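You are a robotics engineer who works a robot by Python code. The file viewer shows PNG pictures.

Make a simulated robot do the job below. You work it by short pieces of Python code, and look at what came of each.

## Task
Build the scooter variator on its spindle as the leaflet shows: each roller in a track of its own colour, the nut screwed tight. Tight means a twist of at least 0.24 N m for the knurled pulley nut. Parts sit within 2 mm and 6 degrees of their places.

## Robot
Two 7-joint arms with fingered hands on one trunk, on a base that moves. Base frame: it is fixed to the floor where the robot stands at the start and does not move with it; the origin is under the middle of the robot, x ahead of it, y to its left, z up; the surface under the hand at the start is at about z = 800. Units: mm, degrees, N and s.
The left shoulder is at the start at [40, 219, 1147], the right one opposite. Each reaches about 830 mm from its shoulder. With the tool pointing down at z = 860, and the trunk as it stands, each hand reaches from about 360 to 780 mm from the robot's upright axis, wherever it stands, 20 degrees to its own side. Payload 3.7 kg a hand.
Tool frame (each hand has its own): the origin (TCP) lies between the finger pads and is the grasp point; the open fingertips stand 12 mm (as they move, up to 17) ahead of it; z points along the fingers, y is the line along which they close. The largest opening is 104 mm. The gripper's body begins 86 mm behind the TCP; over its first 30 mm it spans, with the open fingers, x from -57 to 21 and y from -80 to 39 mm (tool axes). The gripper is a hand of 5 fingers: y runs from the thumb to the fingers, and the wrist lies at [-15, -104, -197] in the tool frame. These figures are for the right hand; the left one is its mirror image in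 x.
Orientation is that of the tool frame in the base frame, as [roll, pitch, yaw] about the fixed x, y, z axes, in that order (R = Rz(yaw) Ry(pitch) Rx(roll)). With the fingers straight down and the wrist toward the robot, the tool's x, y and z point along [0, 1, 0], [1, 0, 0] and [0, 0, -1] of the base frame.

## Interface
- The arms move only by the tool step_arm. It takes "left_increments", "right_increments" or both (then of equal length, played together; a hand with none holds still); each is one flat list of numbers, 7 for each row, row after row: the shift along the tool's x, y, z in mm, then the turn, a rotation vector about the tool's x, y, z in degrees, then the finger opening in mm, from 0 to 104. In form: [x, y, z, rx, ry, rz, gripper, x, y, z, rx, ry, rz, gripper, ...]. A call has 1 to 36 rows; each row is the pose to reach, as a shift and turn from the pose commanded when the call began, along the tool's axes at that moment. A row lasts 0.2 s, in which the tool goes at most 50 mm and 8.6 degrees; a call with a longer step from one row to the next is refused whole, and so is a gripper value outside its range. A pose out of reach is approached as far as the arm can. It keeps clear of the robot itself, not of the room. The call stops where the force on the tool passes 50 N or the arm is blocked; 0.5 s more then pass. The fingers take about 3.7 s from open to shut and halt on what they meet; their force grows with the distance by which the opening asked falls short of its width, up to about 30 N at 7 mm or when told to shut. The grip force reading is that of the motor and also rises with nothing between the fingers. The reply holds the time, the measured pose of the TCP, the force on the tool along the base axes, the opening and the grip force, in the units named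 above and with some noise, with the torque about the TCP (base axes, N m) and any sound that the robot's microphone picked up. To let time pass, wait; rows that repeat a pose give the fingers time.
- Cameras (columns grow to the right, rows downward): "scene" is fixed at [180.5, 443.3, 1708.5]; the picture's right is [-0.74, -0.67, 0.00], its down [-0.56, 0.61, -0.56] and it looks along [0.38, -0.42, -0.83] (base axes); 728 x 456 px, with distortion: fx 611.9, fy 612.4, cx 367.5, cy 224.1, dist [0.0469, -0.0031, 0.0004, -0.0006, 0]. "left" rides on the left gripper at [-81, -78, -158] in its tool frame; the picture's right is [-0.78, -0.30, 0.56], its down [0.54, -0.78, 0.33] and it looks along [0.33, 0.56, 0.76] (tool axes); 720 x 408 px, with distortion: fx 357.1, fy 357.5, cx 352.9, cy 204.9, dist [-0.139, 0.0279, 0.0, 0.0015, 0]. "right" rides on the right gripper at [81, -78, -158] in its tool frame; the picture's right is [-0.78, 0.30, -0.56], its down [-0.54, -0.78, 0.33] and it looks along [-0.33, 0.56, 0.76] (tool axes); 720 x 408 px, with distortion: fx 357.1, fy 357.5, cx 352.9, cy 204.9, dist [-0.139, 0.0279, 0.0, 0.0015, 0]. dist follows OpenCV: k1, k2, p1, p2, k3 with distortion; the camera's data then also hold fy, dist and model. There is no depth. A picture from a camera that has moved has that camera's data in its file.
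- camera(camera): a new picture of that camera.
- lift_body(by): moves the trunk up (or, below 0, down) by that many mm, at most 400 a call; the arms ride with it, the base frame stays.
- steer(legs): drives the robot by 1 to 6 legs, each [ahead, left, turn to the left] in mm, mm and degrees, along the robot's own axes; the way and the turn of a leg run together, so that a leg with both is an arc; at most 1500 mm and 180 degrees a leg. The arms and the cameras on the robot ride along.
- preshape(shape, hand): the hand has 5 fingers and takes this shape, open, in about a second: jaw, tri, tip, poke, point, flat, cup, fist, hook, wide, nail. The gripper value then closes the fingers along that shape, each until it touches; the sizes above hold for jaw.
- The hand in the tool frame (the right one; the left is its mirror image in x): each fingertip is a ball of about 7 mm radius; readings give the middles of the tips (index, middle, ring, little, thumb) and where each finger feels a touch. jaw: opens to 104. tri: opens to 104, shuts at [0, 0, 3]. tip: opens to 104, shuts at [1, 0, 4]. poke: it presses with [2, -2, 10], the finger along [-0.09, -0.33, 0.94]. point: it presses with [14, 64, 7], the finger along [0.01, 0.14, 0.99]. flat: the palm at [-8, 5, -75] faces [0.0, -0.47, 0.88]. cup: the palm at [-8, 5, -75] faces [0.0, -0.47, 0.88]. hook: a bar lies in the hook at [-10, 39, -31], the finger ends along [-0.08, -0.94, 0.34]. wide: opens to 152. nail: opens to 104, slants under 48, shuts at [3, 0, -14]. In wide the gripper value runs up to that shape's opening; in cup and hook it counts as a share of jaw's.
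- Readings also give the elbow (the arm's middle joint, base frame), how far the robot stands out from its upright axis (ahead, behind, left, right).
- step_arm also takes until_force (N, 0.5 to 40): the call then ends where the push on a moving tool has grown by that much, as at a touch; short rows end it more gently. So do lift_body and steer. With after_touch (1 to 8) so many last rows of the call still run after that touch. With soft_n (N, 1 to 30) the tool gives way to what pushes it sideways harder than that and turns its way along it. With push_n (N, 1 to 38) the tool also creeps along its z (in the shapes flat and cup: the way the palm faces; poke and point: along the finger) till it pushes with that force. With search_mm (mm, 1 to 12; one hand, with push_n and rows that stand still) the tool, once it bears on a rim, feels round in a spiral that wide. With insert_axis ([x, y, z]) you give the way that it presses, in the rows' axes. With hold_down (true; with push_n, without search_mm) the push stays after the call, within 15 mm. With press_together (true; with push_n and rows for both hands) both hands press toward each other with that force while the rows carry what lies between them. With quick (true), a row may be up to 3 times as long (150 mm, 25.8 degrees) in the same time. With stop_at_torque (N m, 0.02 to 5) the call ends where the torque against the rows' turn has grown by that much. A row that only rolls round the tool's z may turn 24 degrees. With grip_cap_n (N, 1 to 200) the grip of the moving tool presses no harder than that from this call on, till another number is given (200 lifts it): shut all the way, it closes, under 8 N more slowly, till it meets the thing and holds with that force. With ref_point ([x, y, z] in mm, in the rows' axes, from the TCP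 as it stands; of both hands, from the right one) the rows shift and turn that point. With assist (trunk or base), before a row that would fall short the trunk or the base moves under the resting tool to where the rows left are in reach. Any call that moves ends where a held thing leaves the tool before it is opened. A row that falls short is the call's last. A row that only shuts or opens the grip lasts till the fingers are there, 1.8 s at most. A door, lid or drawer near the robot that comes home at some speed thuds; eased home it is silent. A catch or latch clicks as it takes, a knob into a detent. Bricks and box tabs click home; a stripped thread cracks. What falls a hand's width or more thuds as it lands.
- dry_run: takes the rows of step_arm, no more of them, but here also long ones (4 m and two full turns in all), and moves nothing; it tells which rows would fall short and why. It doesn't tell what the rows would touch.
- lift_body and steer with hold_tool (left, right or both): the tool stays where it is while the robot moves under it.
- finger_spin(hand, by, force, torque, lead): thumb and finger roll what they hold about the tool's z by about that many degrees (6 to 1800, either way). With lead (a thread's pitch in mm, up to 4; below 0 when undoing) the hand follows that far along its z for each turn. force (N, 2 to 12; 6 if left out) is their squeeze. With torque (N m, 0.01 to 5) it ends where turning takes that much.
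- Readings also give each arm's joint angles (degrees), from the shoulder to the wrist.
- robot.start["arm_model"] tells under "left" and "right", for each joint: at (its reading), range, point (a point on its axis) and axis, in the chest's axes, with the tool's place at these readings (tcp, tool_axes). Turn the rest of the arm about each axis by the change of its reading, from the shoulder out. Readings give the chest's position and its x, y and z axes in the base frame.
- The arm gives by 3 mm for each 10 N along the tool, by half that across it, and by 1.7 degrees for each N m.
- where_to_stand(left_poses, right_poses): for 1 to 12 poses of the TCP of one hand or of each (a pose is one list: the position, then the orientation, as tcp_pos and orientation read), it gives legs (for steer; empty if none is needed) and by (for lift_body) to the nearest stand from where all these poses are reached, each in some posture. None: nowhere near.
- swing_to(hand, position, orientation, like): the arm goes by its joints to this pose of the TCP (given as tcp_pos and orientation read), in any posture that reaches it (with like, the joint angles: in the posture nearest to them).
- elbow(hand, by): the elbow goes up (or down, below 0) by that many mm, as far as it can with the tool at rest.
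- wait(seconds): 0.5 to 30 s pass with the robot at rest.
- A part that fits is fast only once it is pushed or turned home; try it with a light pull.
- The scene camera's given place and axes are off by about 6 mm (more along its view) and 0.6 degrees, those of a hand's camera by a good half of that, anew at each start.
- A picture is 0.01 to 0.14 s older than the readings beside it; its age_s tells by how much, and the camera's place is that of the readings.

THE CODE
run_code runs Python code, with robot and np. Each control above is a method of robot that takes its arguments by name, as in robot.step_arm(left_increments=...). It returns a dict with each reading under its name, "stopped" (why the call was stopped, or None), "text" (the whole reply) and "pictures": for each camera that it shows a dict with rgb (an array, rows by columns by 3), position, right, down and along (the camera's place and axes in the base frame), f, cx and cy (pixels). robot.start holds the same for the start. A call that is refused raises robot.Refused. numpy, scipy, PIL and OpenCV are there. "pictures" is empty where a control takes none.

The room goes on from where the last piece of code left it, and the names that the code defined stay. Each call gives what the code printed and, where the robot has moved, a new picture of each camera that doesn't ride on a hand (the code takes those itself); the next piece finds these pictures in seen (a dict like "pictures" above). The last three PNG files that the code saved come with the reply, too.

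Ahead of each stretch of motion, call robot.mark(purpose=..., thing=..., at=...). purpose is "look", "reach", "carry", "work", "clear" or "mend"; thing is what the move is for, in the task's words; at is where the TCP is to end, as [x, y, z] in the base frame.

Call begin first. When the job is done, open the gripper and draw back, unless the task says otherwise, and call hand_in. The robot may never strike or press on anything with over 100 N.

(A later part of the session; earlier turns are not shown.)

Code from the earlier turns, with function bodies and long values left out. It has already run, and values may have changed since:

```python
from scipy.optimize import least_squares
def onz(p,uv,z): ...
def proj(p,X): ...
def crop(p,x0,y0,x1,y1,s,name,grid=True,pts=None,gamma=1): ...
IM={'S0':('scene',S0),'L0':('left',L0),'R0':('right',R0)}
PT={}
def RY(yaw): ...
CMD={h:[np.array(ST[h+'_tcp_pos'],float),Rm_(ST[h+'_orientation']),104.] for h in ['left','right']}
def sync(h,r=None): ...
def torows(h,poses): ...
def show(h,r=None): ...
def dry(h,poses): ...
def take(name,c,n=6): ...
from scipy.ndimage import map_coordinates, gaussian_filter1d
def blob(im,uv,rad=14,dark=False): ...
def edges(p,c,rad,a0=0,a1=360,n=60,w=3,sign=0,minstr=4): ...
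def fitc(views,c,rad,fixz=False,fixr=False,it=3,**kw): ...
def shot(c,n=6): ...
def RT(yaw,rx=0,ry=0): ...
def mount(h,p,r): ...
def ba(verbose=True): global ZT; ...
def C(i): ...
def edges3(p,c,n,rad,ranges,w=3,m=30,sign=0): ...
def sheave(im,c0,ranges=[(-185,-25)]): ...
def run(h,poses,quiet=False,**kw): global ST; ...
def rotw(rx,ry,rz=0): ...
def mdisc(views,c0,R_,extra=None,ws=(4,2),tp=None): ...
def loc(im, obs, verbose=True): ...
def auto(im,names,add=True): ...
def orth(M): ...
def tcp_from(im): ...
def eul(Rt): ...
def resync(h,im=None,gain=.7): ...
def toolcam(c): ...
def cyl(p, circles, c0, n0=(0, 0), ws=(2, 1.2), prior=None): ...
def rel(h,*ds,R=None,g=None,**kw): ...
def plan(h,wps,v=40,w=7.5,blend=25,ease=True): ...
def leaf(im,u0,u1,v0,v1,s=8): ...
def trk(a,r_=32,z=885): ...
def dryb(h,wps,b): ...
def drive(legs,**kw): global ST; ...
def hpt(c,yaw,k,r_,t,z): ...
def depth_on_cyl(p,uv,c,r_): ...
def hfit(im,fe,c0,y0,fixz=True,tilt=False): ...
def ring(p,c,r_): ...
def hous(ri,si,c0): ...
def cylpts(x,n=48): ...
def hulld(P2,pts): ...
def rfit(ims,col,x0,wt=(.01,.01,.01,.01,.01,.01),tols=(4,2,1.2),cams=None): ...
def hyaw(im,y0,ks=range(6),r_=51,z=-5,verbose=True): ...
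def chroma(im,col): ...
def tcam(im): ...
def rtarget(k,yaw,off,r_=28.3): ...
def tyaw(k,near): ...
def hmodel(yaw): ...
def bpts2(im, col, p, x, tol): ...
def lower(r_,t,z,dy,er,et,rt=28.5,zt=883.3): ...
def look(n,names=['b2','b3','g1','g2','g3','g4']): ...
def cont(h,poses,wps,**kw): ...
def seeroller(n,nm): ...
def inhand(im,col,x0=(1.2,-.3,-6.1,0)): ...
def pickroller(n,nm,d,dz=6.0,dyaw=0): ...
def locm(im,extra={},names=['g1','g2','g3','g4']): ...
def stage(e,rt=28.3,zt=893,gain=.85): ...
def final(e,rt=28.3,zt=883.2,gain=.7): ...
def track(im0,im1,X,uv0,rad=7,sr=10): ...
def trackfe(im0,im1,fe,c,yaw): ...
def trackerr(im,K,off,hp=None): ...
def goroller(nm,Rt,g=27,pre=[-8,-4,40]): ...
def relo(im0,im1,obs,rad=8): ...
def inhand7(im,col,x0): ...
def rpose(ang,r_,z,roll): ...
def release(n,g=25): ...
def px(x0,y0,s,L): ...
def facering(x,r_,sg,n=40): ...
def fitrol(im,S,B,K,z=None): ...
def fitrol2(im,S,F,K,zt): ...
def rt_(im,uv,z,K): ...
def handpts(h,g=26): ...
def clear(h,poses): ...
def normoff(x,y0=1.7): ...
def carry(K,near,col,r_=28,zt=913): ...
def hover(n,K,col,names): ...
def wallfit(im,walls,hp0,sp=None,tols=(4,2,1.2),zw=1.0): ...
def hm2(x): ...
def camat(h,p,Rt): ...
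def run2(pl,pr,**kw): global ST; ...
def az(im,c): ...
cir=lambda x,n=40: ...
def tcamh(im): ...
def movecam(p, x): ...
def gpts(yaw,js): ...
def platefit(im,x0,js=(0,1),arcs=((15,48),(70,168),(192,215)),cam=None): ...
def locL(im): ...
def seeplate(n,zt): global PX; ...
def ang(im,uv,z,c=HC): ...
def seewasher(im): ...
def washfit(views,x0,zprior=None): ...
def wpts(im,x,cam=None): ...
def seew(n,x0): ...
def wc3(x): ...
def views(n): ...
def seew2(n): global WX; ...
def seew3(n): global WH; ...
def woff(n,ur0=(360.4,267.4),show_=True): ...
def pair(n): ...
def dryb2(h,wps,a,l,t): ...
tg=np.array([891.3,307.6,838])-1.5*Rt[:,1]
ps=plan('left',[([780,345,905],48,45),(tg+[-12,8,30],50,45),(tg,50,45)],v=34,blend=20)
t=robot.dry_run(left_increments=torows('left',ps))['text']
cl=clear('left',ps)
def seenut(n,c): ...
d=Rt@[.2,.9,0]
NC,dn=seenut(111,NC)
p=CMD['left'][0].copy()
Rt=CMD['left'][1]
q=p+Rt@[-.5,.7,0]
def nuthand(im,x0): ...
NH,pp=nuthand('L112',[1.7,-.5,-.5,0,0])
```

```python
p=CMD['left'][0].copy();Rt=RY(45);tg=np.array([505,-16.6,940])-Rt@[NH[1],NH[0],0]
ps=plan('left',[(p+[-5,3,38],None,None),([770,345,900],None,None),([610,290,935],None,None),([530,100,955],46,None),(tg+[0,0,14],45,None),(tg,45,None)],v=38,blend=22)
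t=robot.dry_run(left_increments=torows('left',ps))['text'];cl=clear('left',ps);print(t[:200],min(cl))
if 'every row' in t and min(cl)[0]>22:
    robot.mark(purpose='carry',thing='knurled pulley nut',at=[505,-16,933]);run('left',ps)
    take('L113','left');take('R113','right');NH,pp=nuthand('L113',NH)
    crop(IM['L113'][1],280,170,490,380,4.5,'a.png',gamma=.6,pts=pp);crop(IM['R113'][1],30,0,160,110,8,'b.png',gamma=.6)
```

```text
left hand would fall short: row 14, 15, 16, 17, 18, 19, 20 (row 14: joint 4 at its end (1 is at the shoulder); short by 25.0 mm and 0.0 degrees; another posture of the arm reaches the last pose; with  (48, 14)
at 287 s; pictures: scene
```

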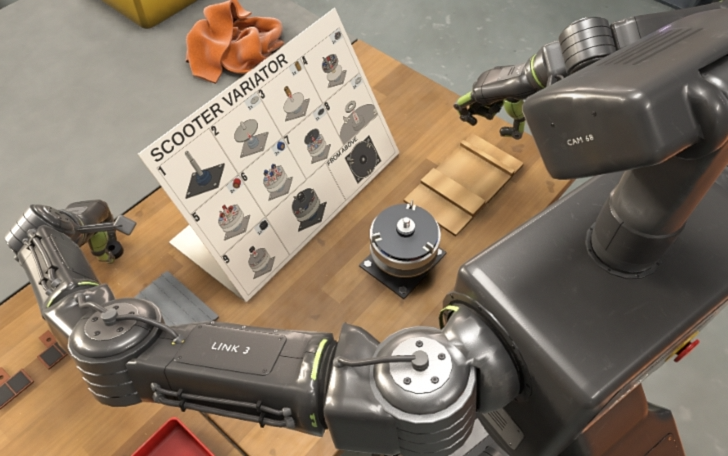

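```python
for yw,xx in((45,600),(35,600),(25,600)):
    Rt=RY(yw);tg=np.array([505,-16.6,940])-Rt@[NH[1],NH[0],0]
    ps=plan('left',[(p+[-5,3,38],None,None),([770,345,895],None,None),([632,295,925],yw,None),([xx,110,950],yw,None),([540,5,952],yw,None),(tg+[0,0,11],yw,None),(tg,yw,None)],v=38,blend=20)
    t=robot.dry_run(left_increments=torows('left',ps))['text'];cl=clear('left',ps);print(yw,t[:200],min(cl))
    if 'every row' in t: break
if 'every row' in t and min(cl)[0]>22:
    robot.mark(purpose='carry',thing='knurled pulley nut',at=[505,-16,933]);run('left',ps)
    take('L113','left');take('R113','right');NH,pp=nuthand('L113',NH)
    crop(IM['L113'][1],280,170,490,380,4.5,'a.png',gamma=.6,pts=pp);crop(IM['R113'][1],30,0,160,110,8,'b.png',gamma=.6)
```

```text
45 every row is in reach
left fingertips at the last pose, as now bent (base frame): [[517.0, -29.0, 936.0], [508.0, -5.0, 995.0], [517.0, 8.0, 1002.0], [524.0, 16.0, 1008.0], [490.0, 0.0, 937.0]] (48, 14)
t 292.0 stopped: None
  left pos [505.1, -15.6, 939.2] ori [179.9, -0.1, 44.7] F [-0.4, 0.8, -1.0] T [0.0, 0.0, 0.04] w 27.3 gf 12.1
  tips [[-1.6, 18.6, 4.0], [9.2, -2.1, -58.6], [25.4, -4.1, -66.5], [37.1, -5.5, -70.7], [-0.1, -21.3, 3.5]] q [100.8, 27.7, -102.1, 139.0, 53.0, -72.7, 86.6]
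  > left_touch: [[-0.6, 14.8, 3.6], -, -, -, [0.2, -15.9, 2.4]]
  > left joints allow a turn about the tool's z of: [240.0, -90.0]
nut in hand (y,x,up,tilts) [1.33, -0.81, -0.85, 0.51, -0.53] mad 0.05 [43, 8, 14, 10]
at 292 s; pictures: scene, a.png, b.png
```

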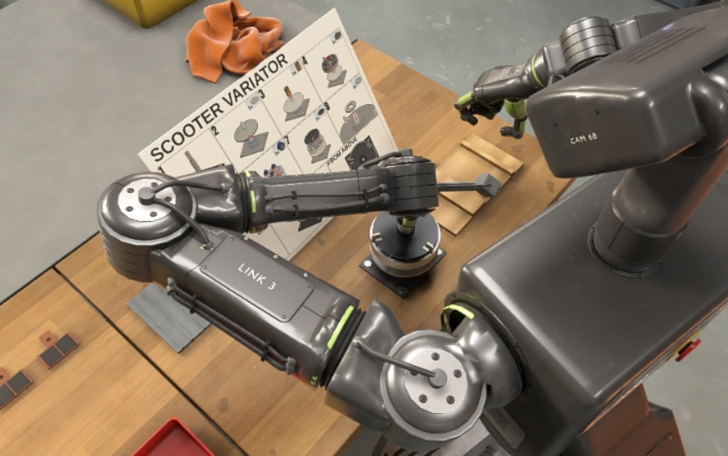

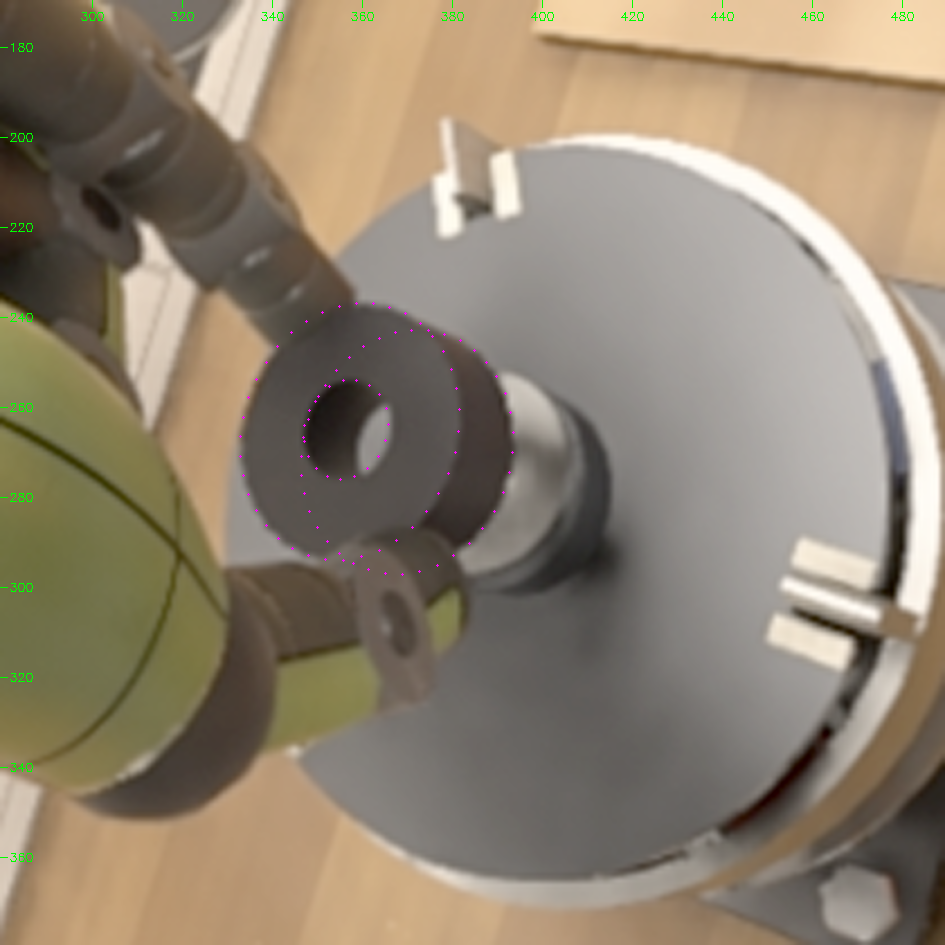

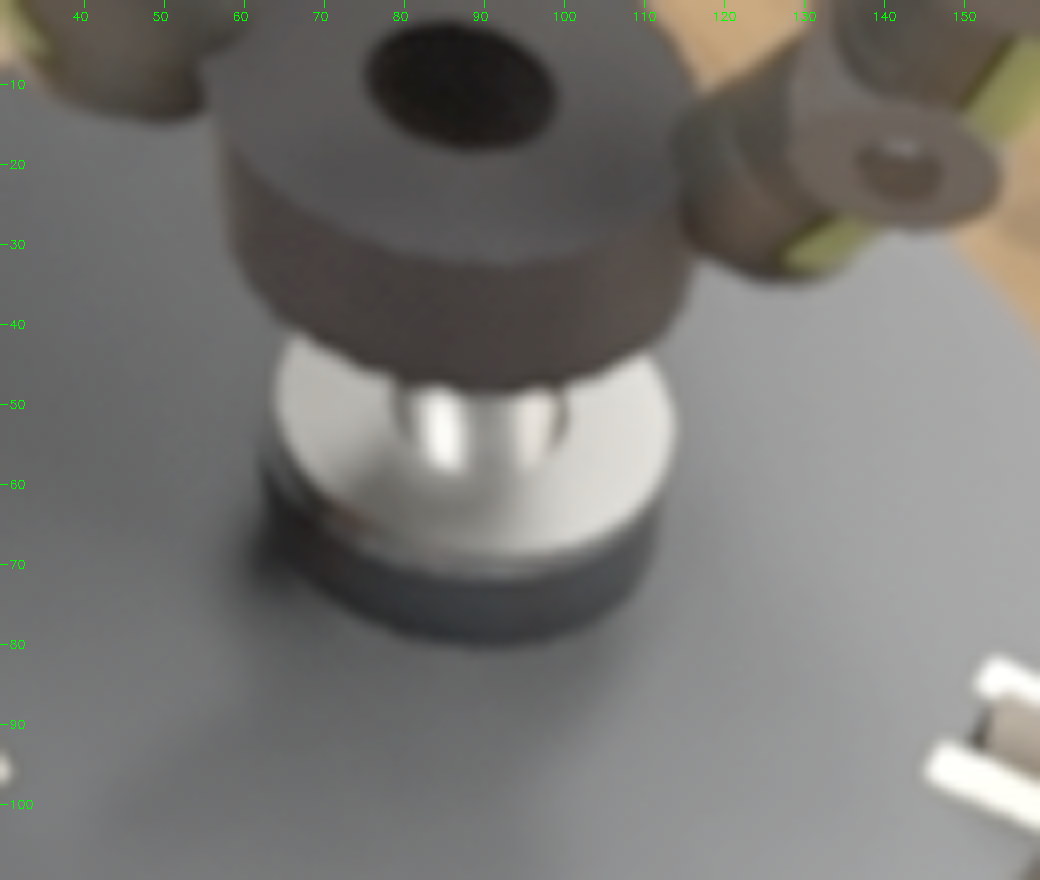

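```python
xs,_=fitc([(C('R109'),0,360)],onz(C('R109'),[89,34.5],920.7),4.9,fixz=True,w=1.5)
ub={n:blob('R109',proj(C('R109'),PT[n]),16) for n in('b3','b4')};loc('R109',dict(ub,sp_top=proj(C('R109'),xs[:3])))
for n in ub: PT[n+'r']=onz(C('R109'),ub[n],807.7)
SPR,_=fitc([(C('R109'),0,360)],PT['sp_top'],4.9,fixz=True,w=1.5)
WR,_=fitc([(C('R109'),-50,30),(C('R109'),85,160)],[505,-16.6,905.4],14.1,fixz=True,w=1.5,sign=-1)
DR,_=fitc([(C('R109'),-45,-20),(C('R109'),-20,45),(C('R109'),75,115)],[505,-16.6,893.6],52.93,fixz=True,fixr=True,w=1.5,sign=1)
def seenut2(n,zc):
    global NH
    L_,R_='L%d'%n,'R%d'%n
    if L_ not in IM: take(L_,'left');take(R_,'right')
    NH,pp=nuthand(L_,np.r_[NH[:2],-.6,NH[3:]]);loc(R_,{k+'r':blob(R_,ub[k],16) for k in ub})
    pt,Rt=tcp_from(L_);c=pt+Rt@[NH[1],NH[0],-NH[2]];ul=proj(C(L_),c)
    dl,_=fitc([(C(L_),-115,-75),(C(L_),70,115)],[505,-16.6,893.6],52.93,fixz=True,fixr=True,w=3,sign=1)
    xr,_=fitc([(C(R_),0,360)],np.r_[505,-16.6,zc],6.1,fixz=True,w=3,sign=1);ur=proj(C(R_),xr[:3]);print('pose z',c[2])
    for z in zc+np.arange(-2,3): print(z,np.round(onz(C(L_),ul,z)[:2]-dl[:2]+DR[:2]-SPR[:2],2).tolist(),np.round(onz(C(R_),ur,z)[:2]-SPR[:2],2).tolist())
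    crop(IM[L_][1],280,170,490,380,4.5,'a.png',gamma=.6,pts=np.r_[pp,proj(C(L_),cir(dl,90))]);crop(IM[R_][1],30,0,160,110,8,'b.png',gamma=.6,pts=proj(C(R_),cir(xr)))
seenut2(113,939)
```

```text
circle [504.79, -14.79, 920.7, 5.1] mad 0.05 [60]
R109 err [0.4, 0.53, 0.98, 0.07, -0.04, -0.02] res {'b3': [-0.1, -0.1], 'b4': [-0.0, 0.1], 'sp_top': [0.1, 0.1]}
circle [505.0, -16.52, 920.71, 5.07] mad 0.05 [60]
circle [505.29, -17.03, 905.4, 14.15] mad 0.03 [60, 60]
circle [504.23, -16.28, 893.6, 52.93] mad 0.08 [60, 11, 60]
nut in hand (y,x,up,tilts) [1.34, -0.8, -0.87, 0.52, -0.54] mad 0.06 [43, 8, 14, 10]
R113 err [-0.01, -0.1, -0.25, -0.02, 0.01, -0.0] res {'b3r': [-0.1, 0.1], 'b4r': [0.1, -0.1]}
circle [504.59, -17.38, 893.6, 52.93] mad 0.07 [60, 60]
circle [504.0, -17.03, 939.0, 6.06] mad 0.02 [46]
pose z 938.939224234955
937 [0.48, -0.04] [0.14, 1.17]
938 [-0.25, -0.03] [-0.43, 0.33]
939 [-0.97, -0.02] [-1.0, -0.5]
940 [-1.7, -0.01] [-1.57, -1.34]
941 [-2.42, -0.01] [-2.14, -2.18]
at 292 s; pictures: a.png, b.png
```

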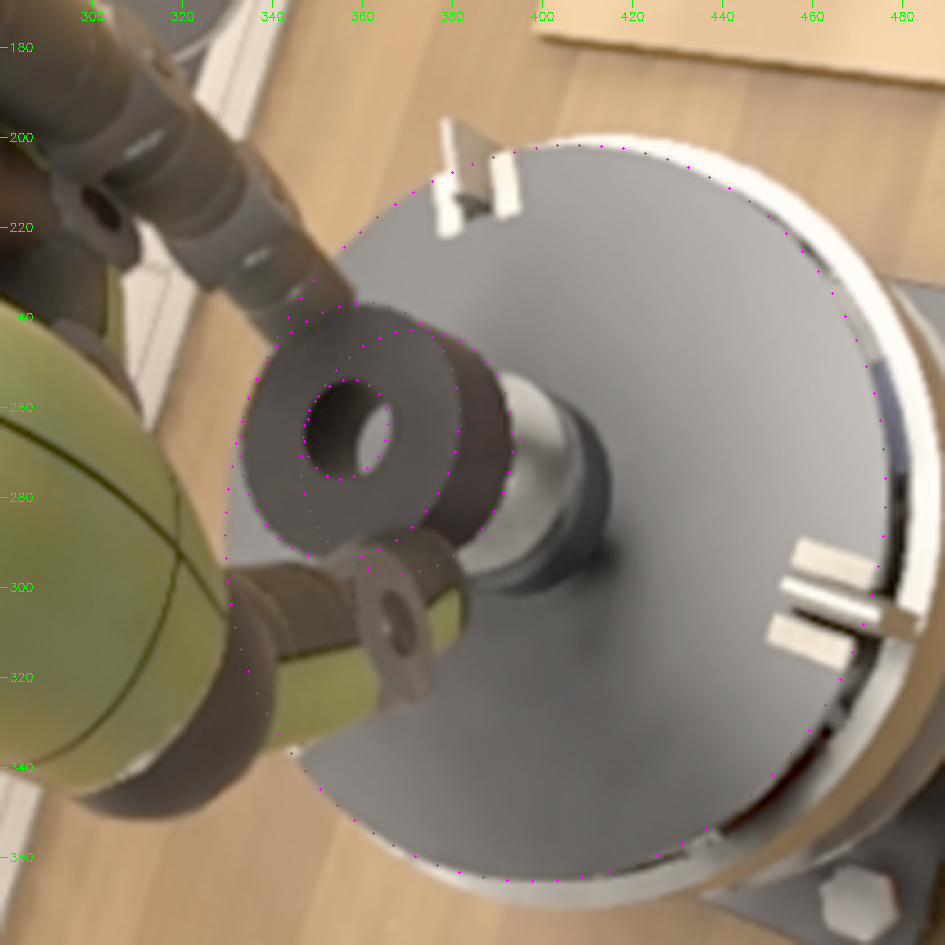

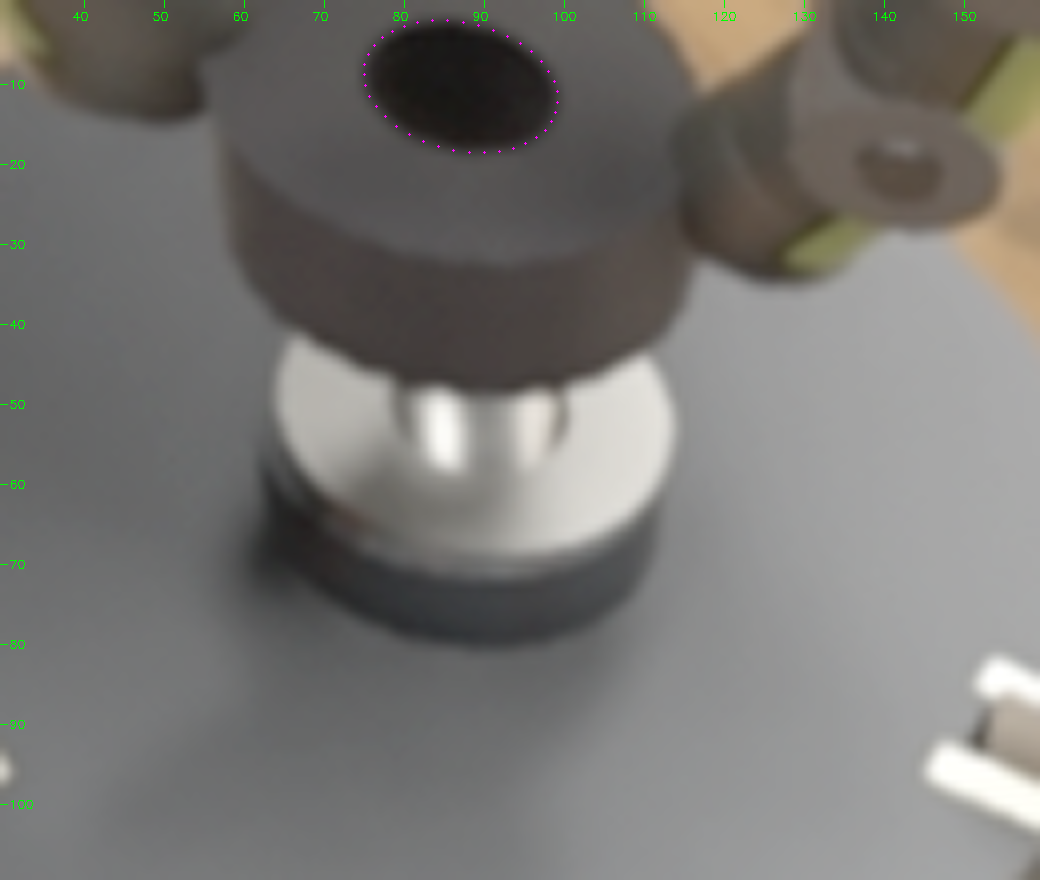

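```python
p=CMD['left'][0].copy();Rt=CMD['left'][1]
run('left',[(p+[.5,0,-z],Rt,0) for z in(1.5,3,4,5,6,7,8,9)],until_force=2)
seenut2(114,933)
```

```text
t 294.0 stopped: None
  left pos [506.3, -15.4, 932.0] ori [179.9, -0.1, 44.7] F [0.5, -0.8, -0.1] T [0.02, -0.01, 0.03] w 27.4 gf 12.1
  tips [[-1.6, 18.6, 4.0], [9.2, -2.1, -58.6], [25.4, -4.1, -66.5], [37.1, -5.5, -70.7], [-0.1, -21.3, 3.5]] q [99.6, 27.8, -103.1, 139.1, 51.0, -72.7, 87.0]
  > left_touch: [[-2.0, 15.1, 3.4], -, -, -, [0.2, -16.8, 3.5]]
  > left joints allow a turn about the tool's z of: [240.0, -90.0]
nut in hand (y,x,up,tilts) [1.58, -0.81, -0.62, -1.21, -1.08] mad 0.08 [60, 8, 14, 10]
R114 err [0.01, -0.09, -0.26, -0.02, 0.01, -0.0] res {'b3r': [-0.1, 0.1], 'b4r': [0.1, -0.1]}
circle [504.83, -16.5, 893.6, 52.93] mad 0.09 [60, 60]
circle [503.26, -17.73, 933.0, 5.9] mad 0.05 [60]
pose z 931.0418047016356
931 [-0.8, 0.63] [-0.64, 0.4]
932 [-1.52, 0.64] [-1.19, -0.4]
933 [-2.25, 0.65] [-1.74, -1.21]
934 [-2.98, 0.66] [-2.28, -2.02]
935 [-3.7, 0.67] [-2.83, -2.82]
at 294 s; pictures: scene, a.png, b.png
```

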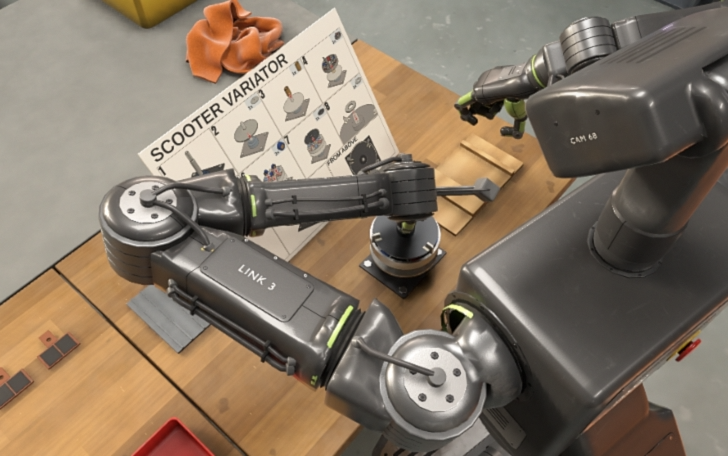

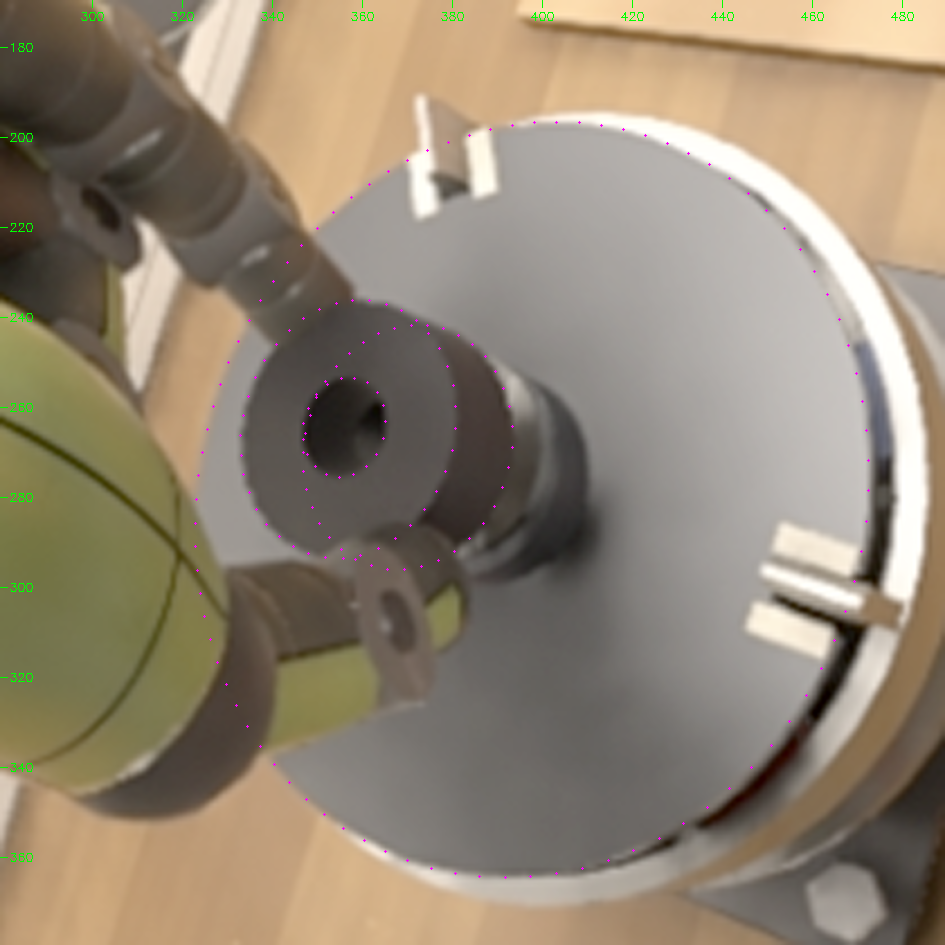

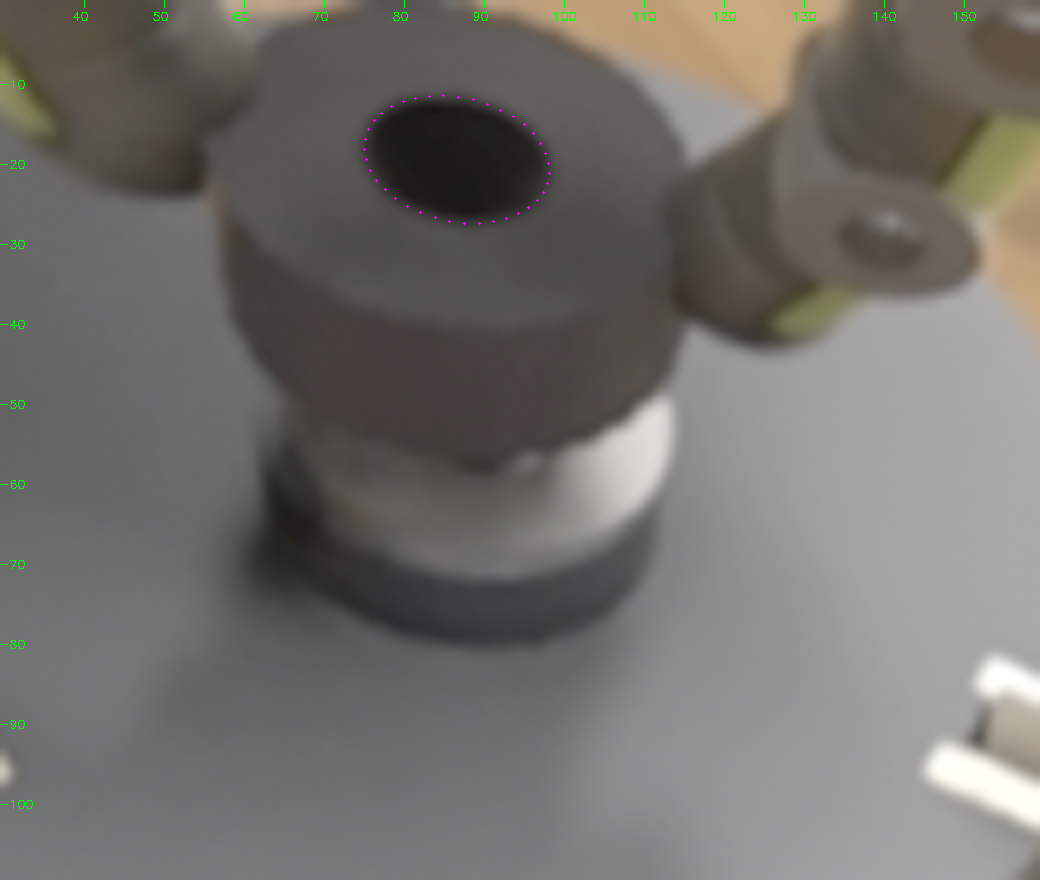

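```python
p=CMD['left'][0].copy();Rt=CMD['left'][1]
run('left',[(p+[.4,-.4,-z],Rt,0) for z in(.5,1.2,2,2.8,3.6)],until_force=2.5)
seenut2(115,929)
```

```text
t 295.7 stopped: stopped in row 5 (left hand): the force on the tool changed by as much as was asked; the commanded pose now lies on the row's line, as far along as the tool got
  left pos [506.4, -15.4, 927.0] ori [-180.0, -0.1, 44.7] F [-1.5, -1.5, -1.2] T [-0.02, -0.01, -0.01] w 27.4 gf 12.3
  tips [[-1.6, 18.6, 4.0], [9.2, -2.1, -58.6], [25.4, -4.1, -66.5], [37.1, -5.5, -70.7], [-0.1, -21.3, 3.5]] q [99.0, 27.7, -103.6, 138.7, 50.2, -72.5, 86.9]
  > left_touch: [[0.3, 15.2, 4.5], -, -, -, [1.0, -16.9, 3.4]]
  > left joints allow a turn about the tool's z of: [240.0, -90.0]
  > stopped in row 5 (left hand): the force on the tool changed by as much as was asked; the commanded pose now lies on the row's line, as far along as the tool got
nut in hand (y,x,up,tilts) [1.63, -1.44, -0.68, -0.33, 0.06] mad 0.07 [46, 8, 14, 10]
R115 err [-0.07, -0.1, -0.27, -0.02, 0.02, -0.0] res {'b3r': [-0.1, 0.1], 'b4r': [0.0, -0.1]}
circle [505.59, -16.32, 893.6, 52.93] mad 0.18 [60, 60]
circle [503.3, -19.25, 929.0, 5.93] mad 0.07 [60]
pose z 927.8133963037795
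927 [0.13, -0.41] [-0.62, -1.16]
928 [-0.59, -0.4] [-1.16, -1.94]
929 [-1.32, -0.39] [-1.7, -2.72]
930 [-2.04, -0.38] [-2.23, -3.51]
931 [-2.76, -0.37] [-2.77, -4.29]
at 296 s; pictures: scene, a.png, b.png
```

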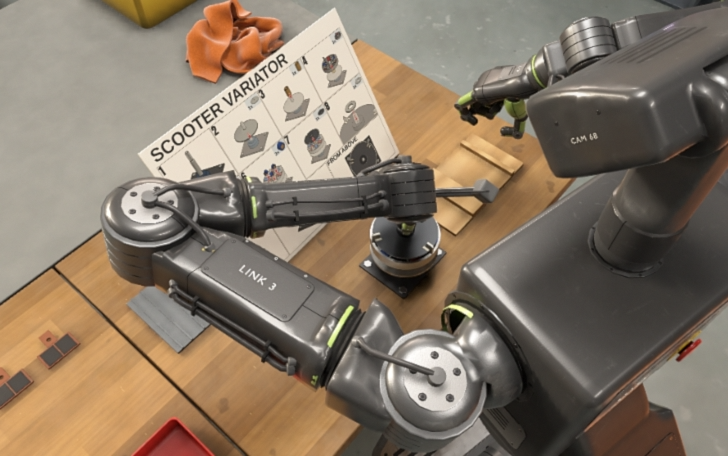

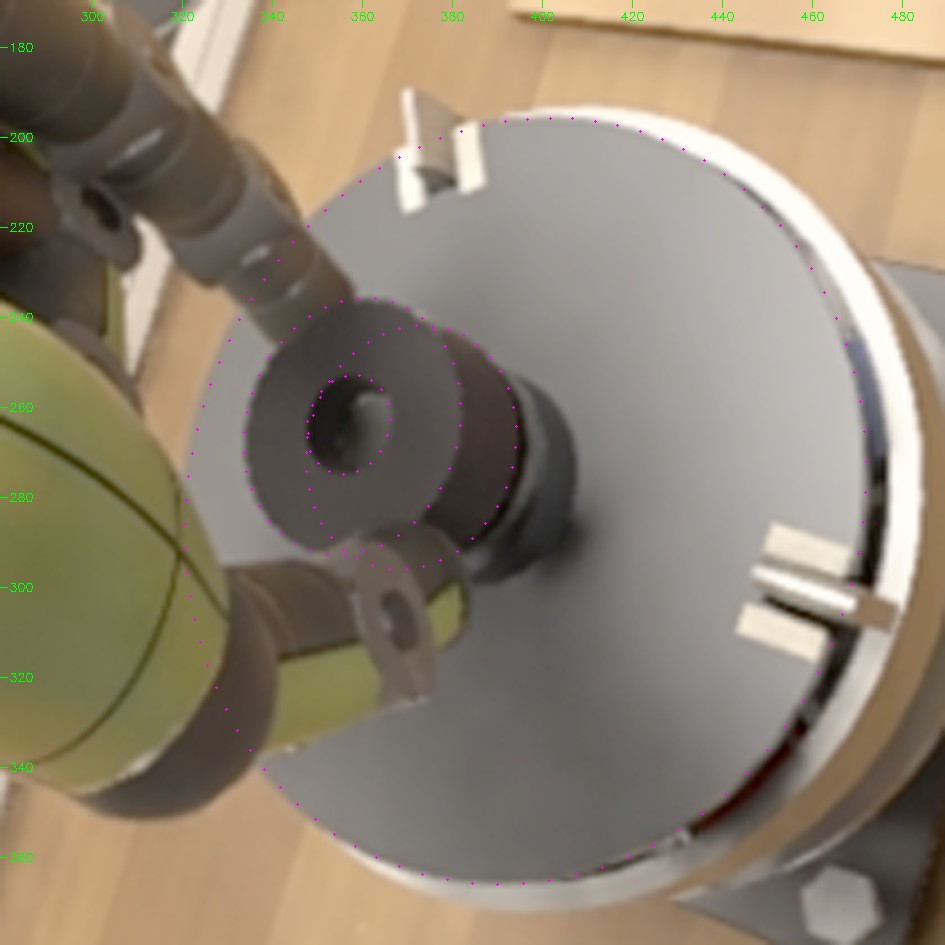

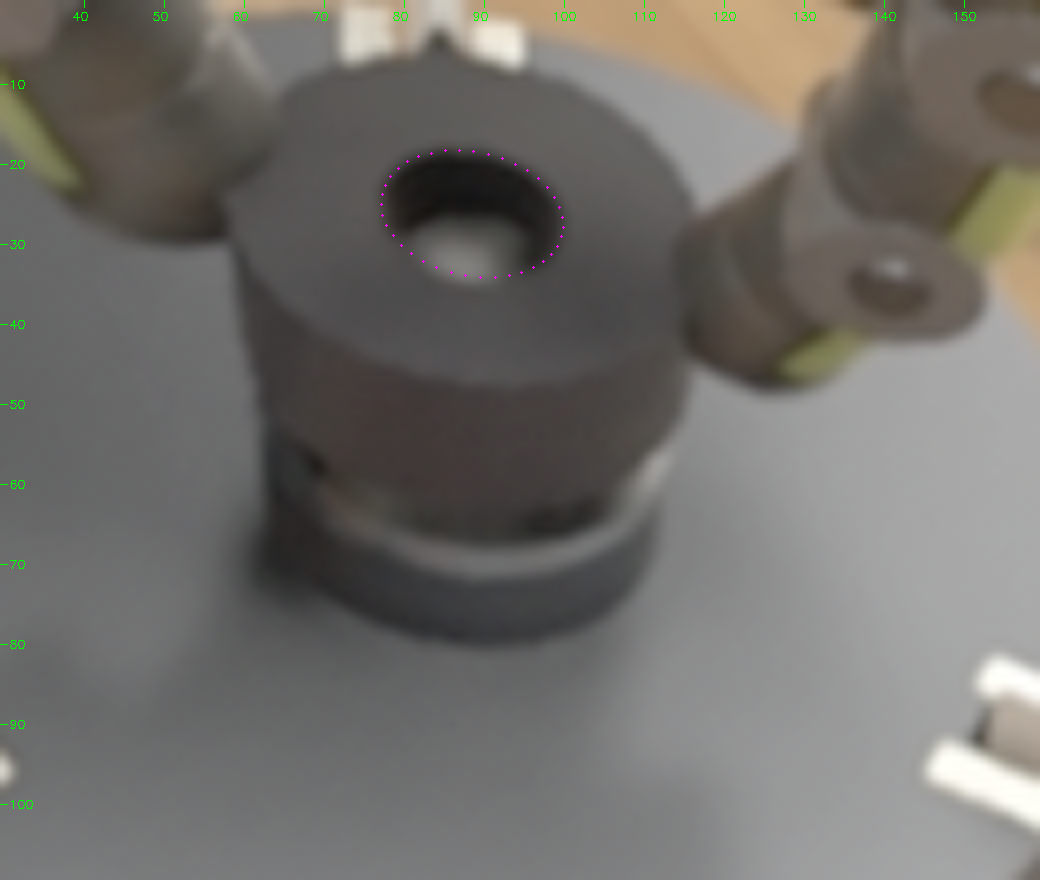

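```python
p=CMD['left'][0].copy();Rt=CMD['left'][1];print(p)
run('left',[(p+[-.6,-.7,-z],Rt,0) for z in(.4,1.2,2,2.8,3.6,4.4,5.2)],until_force=3.5)
seenut2(116,924)
```

```text
[505.8 -15.7 927.4]
t 297.4 stopped: stopped in row 6 (left hand): the force on the tool changed by as much as was asked; the commanded pose now lies on the row's line, as far along as the tool got
  left pos [506.2, -15.9, 926.6] ori [-180.0, -0.1, 44.7] F [-0.4, 2.3, 0.8] T [0.02, -0.03, -0.03] w 27.7 gf 11.6
  tips [[-1.6, 18.6, 4.0], [9.2, -2.1, -58.6], [25.4, -4.1, -66.5], [37.1, -5.5, -70.7], [-0.2, -20.9, 3.0]] q [98.8, 27.4, -103.5, 138.6, 50.1, -72.7, 87.0]
  > left_touch: [[-1.0, 14.7, 4.0], -, -, -, [-1.2, -15.7, 3.0]]
  > left joints allow a turn about the tool's z of: [240.0, -90.0]
  > stopped in row 6 (left hand): the force on the tool changed by as much as was asked; the commanded pose now lies on the row's line, as far along as the tool got
nut in hand (y,x,up,tilts) [1.36, -0.99, -0.16, -0.49, -0.27] mad 0.08 [46, 9, 14, 10]
R116 err [-0.03, -0.12, -0.24, -0.02, 0.01, -0.0] res {'b3r': [-0.1, 0.1], 'b4r': [0.1, -0.1]}
circle [504.42, -16.76, 893.6, 52.93] mad 0.09 [60, 60]
circle [506.01, -15.31, 924.0, 6.08] mad 0.07 [58]
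pose z 927.1375133673923
922 [3.05, -0.4] [2.08, 2.77]
923 [2.33, -0.4] [1.55, 1.99]
924 [1.6, -0.39] [1.01, 1.21]
925 [0.88, -0.38] [0.48, 0.43]
926 [0.15, -0.37] [-0.06, -0.35]
at 297 s; pictures: scene, a.png, b.png
```

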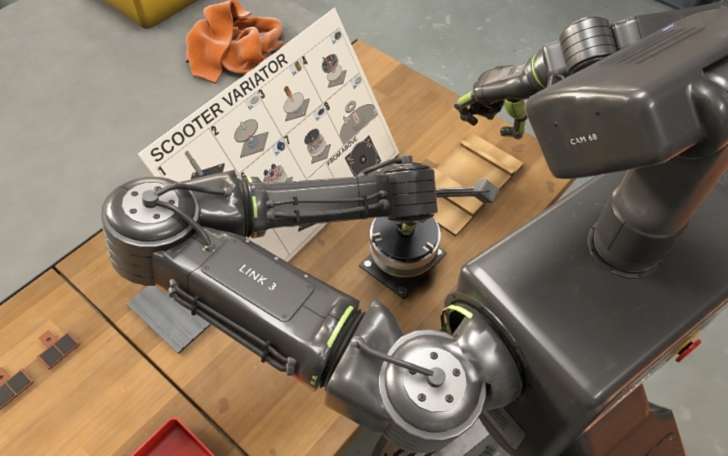

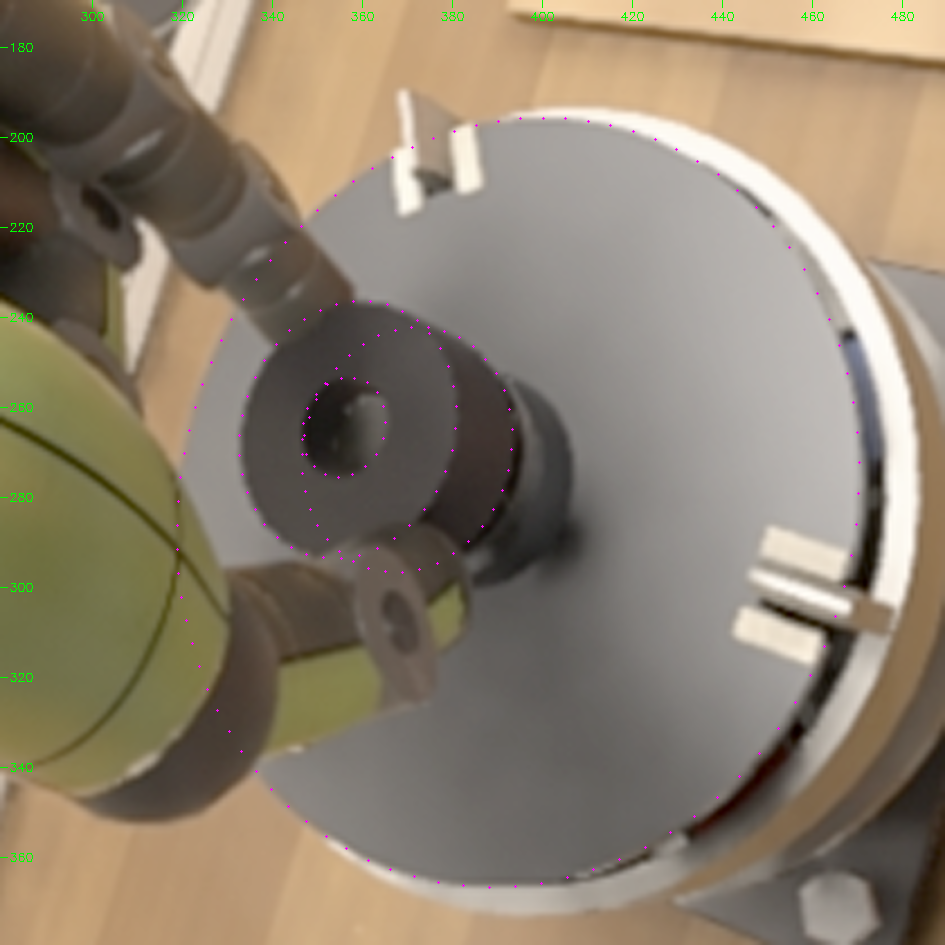

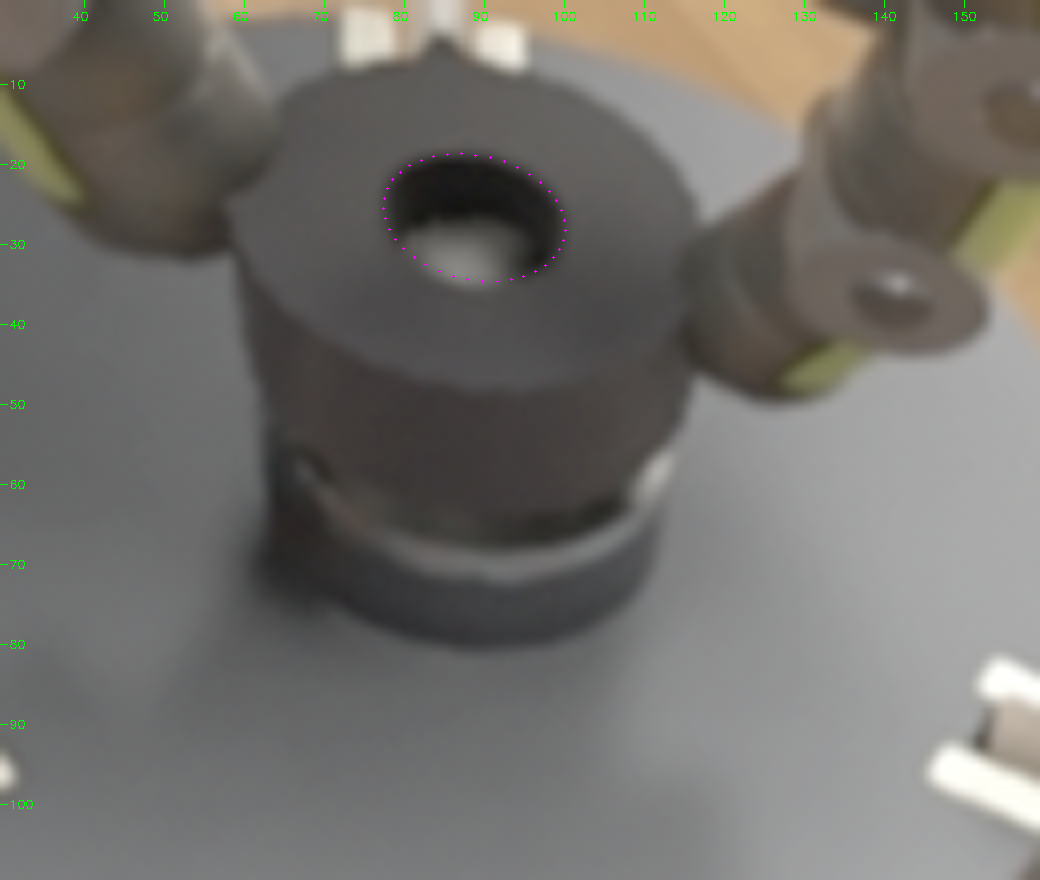

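```python
robot.mark(purpose='work',thing='knurled pulley nut',at=[505,-16,920])
p=CMD['left'][0].copy();R0_=CMD['left'][1];print(p)
ps=[(p+[0,.5,0],rotw(0,0,-a)@R0_,0) for a in(6,18,33,48,63,78,93,108,123,138,150)]
t=robot.dry_run(left_increments=torows('left',ps))['text'];print(t[:200],min(clear('left',ps)))
def nutz(n):
    R_='R%d'%n;take(R_,'right');loc(R_,{k+'r':blob(R_,ub[k],16) for k in ub},False);q=C(R_);best=[]
    g=IM[R_][1]['rgb'].astype(float).mean(2);a=np.radians(np.r_[np.linspace(-20,130,60)]);zz=np.arange(916,929,.05)
    for z in zz:
        f=lambda r_:map_coordinates(g,proj(q,np.c_[SPR[0]+r_*np.cos(a),SPR[1]+r_*np.sin(a),np.full(len(a),z)]).T[::-1],order=1).mean()
        best.append(f(6.5)-f(5.7))
    z=zz[np.argmax(best)];print('nut top z %.2f'%z);crop(IM[R_][1],30,0,160,110,8,'b.png',gamma=.6,pts=proj(q,np.r_[cir(np.r_[SPR[:2],z,6.1]),cir(np.r_[SPR[:2],z,15.8])]));return z
z0=nutz(117)
if 'every row' in t:
    run('left',ps,push_n=3,stop_at_torque=.15);z1=nutz(118)
    take('L118','left');crop(IM['L118'][1],280,170,490,380,4.5,'a.png',gamma=.6)
```

```text
[505.2 -16.4 926.4]
every row is in reach
left fingertips at the last pose, as now bent (base frame): [[487.0, -9.0, 922.0], [505.0, -24.0, 985.0], [502.0, -40.0, 992.0], [501.0, -53.0, 996.0], [526.0, -20.0, 923.0]] (153, 12)
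nut top z 925.60
t 300.1 stopped: None
  left pos [504.1, -17.2, 925.9] ori [179.8, -0.5, -104.8] F [-1.4, -4.9, 1.6] T [0.0, 0.04, 0.05] w 26.2 gf 12.0
  tips [[0.0, 19.6, 4.1], [9.2, -2.1, -58.6], [25.4, -4.1, -66.5], [37.1, -5.5, -70.7], [1.6, -19.7, 2.0]] q [88.3, 12.4, -92.0, 91.4, 124.5, -96.1, -103.0]
  > left_touch: [[-0.3, 16.0, 3.2], -, -, -, [2.1, -15.5, 1.8]]
  > left joints allow a turn about the tool's z of: [90.0, -240.0]
nut top z 916.00
at 300 s; pictures: scene, b.png, a.png
```

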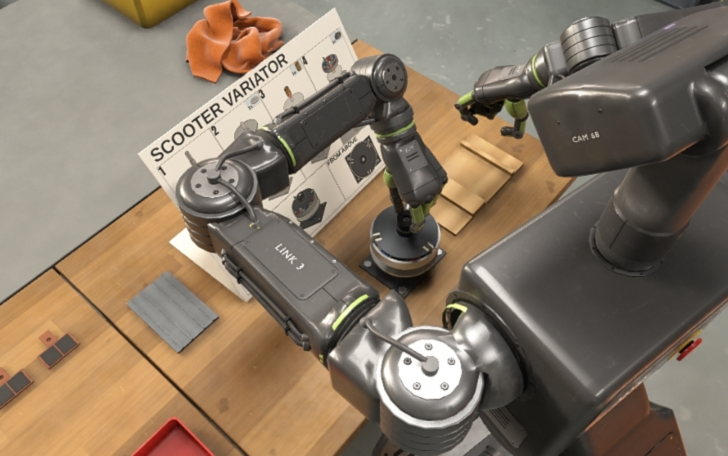

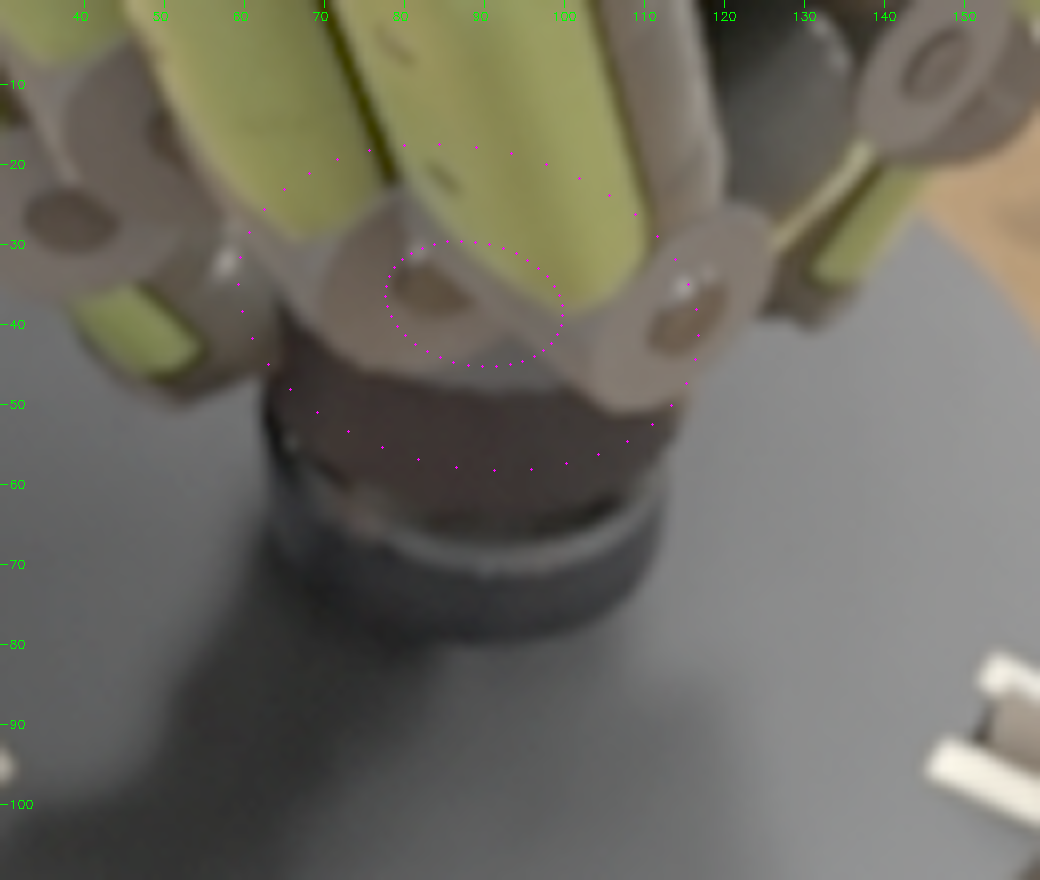

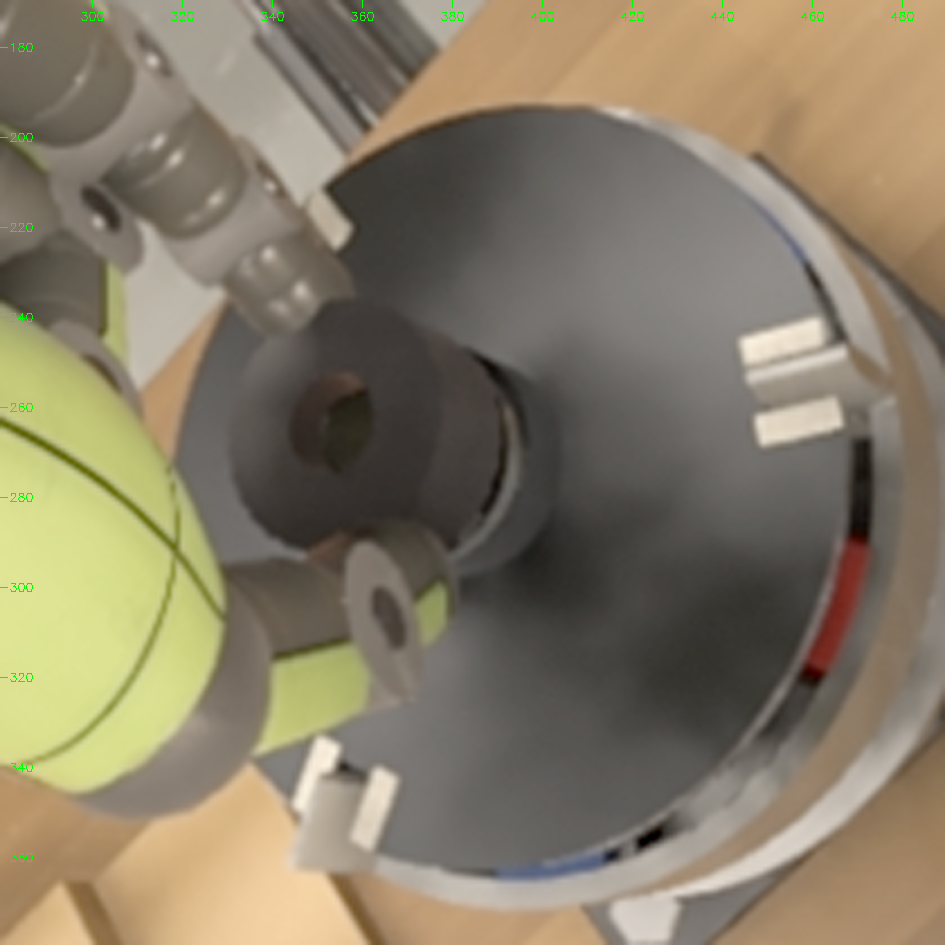

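```python
def nutz(n,tk=True):
    R_='R%d'%n
    if tk: take(R_,'right')
    loc(R_,{k+'r':blob(R_,ub[k],16) for k in ub},False);q=C(R_);best=[]
    g=IM[R_][1]['rgb'].astype(float)[...,2];a=np.radians(np.linspace(225,250,20));zz=np.arange(916,927,.05)
    for z in zz:
        f=lambda r_:map_coordinates(g,proj(q,np.c_[SPR[0]+r_*np.cos(a),SPR[1]+r_*np.sin(a),np.full(len(a),z)]).T[::-1],order=3).mean()
        best.append(f(15.3)-f(16.3))
    z=zz[np.argmax(best)];print(n,'nut top z %.2f'%z);crop(IM[R_][1],30,0,160,110,8,'b.png',gamma=.6,pts=proj(q,np.r_[cir(np.r_[SPR[:2],z,6.1]),cir(np.r_[SPR[:2],z,15.8])]));return z
nutz(117,False);nutz(118,False)
run('left',rel('left',[-.5,-1.6,0],ease=False))
ST=robot.finger_spin(hand='left',by=360,force=6,torque=.08,lead=2.6);show('left');sync('left')
nutz(119);take('L119','left');crop(IM['L119'][1],280,170,490,380,4.5,'a.png',gamma=.6)
```

```text
117 nut top z 925.40
118 nut top z 924.80
t 300.6 stopped: None
  left pos [503.7, -17.7, 925.9] ori [179.8, -0.4, -105.1] F [-1.9, -1.6, 2.0] T [-0.03, 0.03, 0.0] w 25.8 gf 12.2
  tips [[-1.1, 20.1, 4.4], [9.2, -2.1, -58.6], [25.4, -4.1, -66.5], [37.1, -5.5, -70.7], [1.6, -19.7, 2.0]] q [88.3, 12.0, -92.0, 91.0, 124.5, -96.3, -103.0]
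  > left_touch: [[-1.8, 15.4, 5.0], -, -, -, [1.0, -15.4, 2.2]]
  > left joints allow a turn about the tool's z of: [90.0, -240.0]
t 323.1 stopped: None
  left pos [504.9, -17.0, 922.0] ori [179.9, 0.0, -105.0] F [0.0, 0.2, 1.2] T [0.0, 0.04, 0.0] w 34.4 gf 0.1
  tips [[0.0, 25.3, 3.3], [8.0, -3.2, -51.8], [24.9, -4.8, -59.4], [37.5, -7.4, -64.3], [1.3, -25.2, 3.2]] q [88.6, 11.9, -93.0, 91.1, 124.4, -95.6, -103.1]
  > fingers rolled: 360.0
  > strokes: 11
119 nut top z 919.25
at 323 s; pictures: scene, b.png, a.png
```

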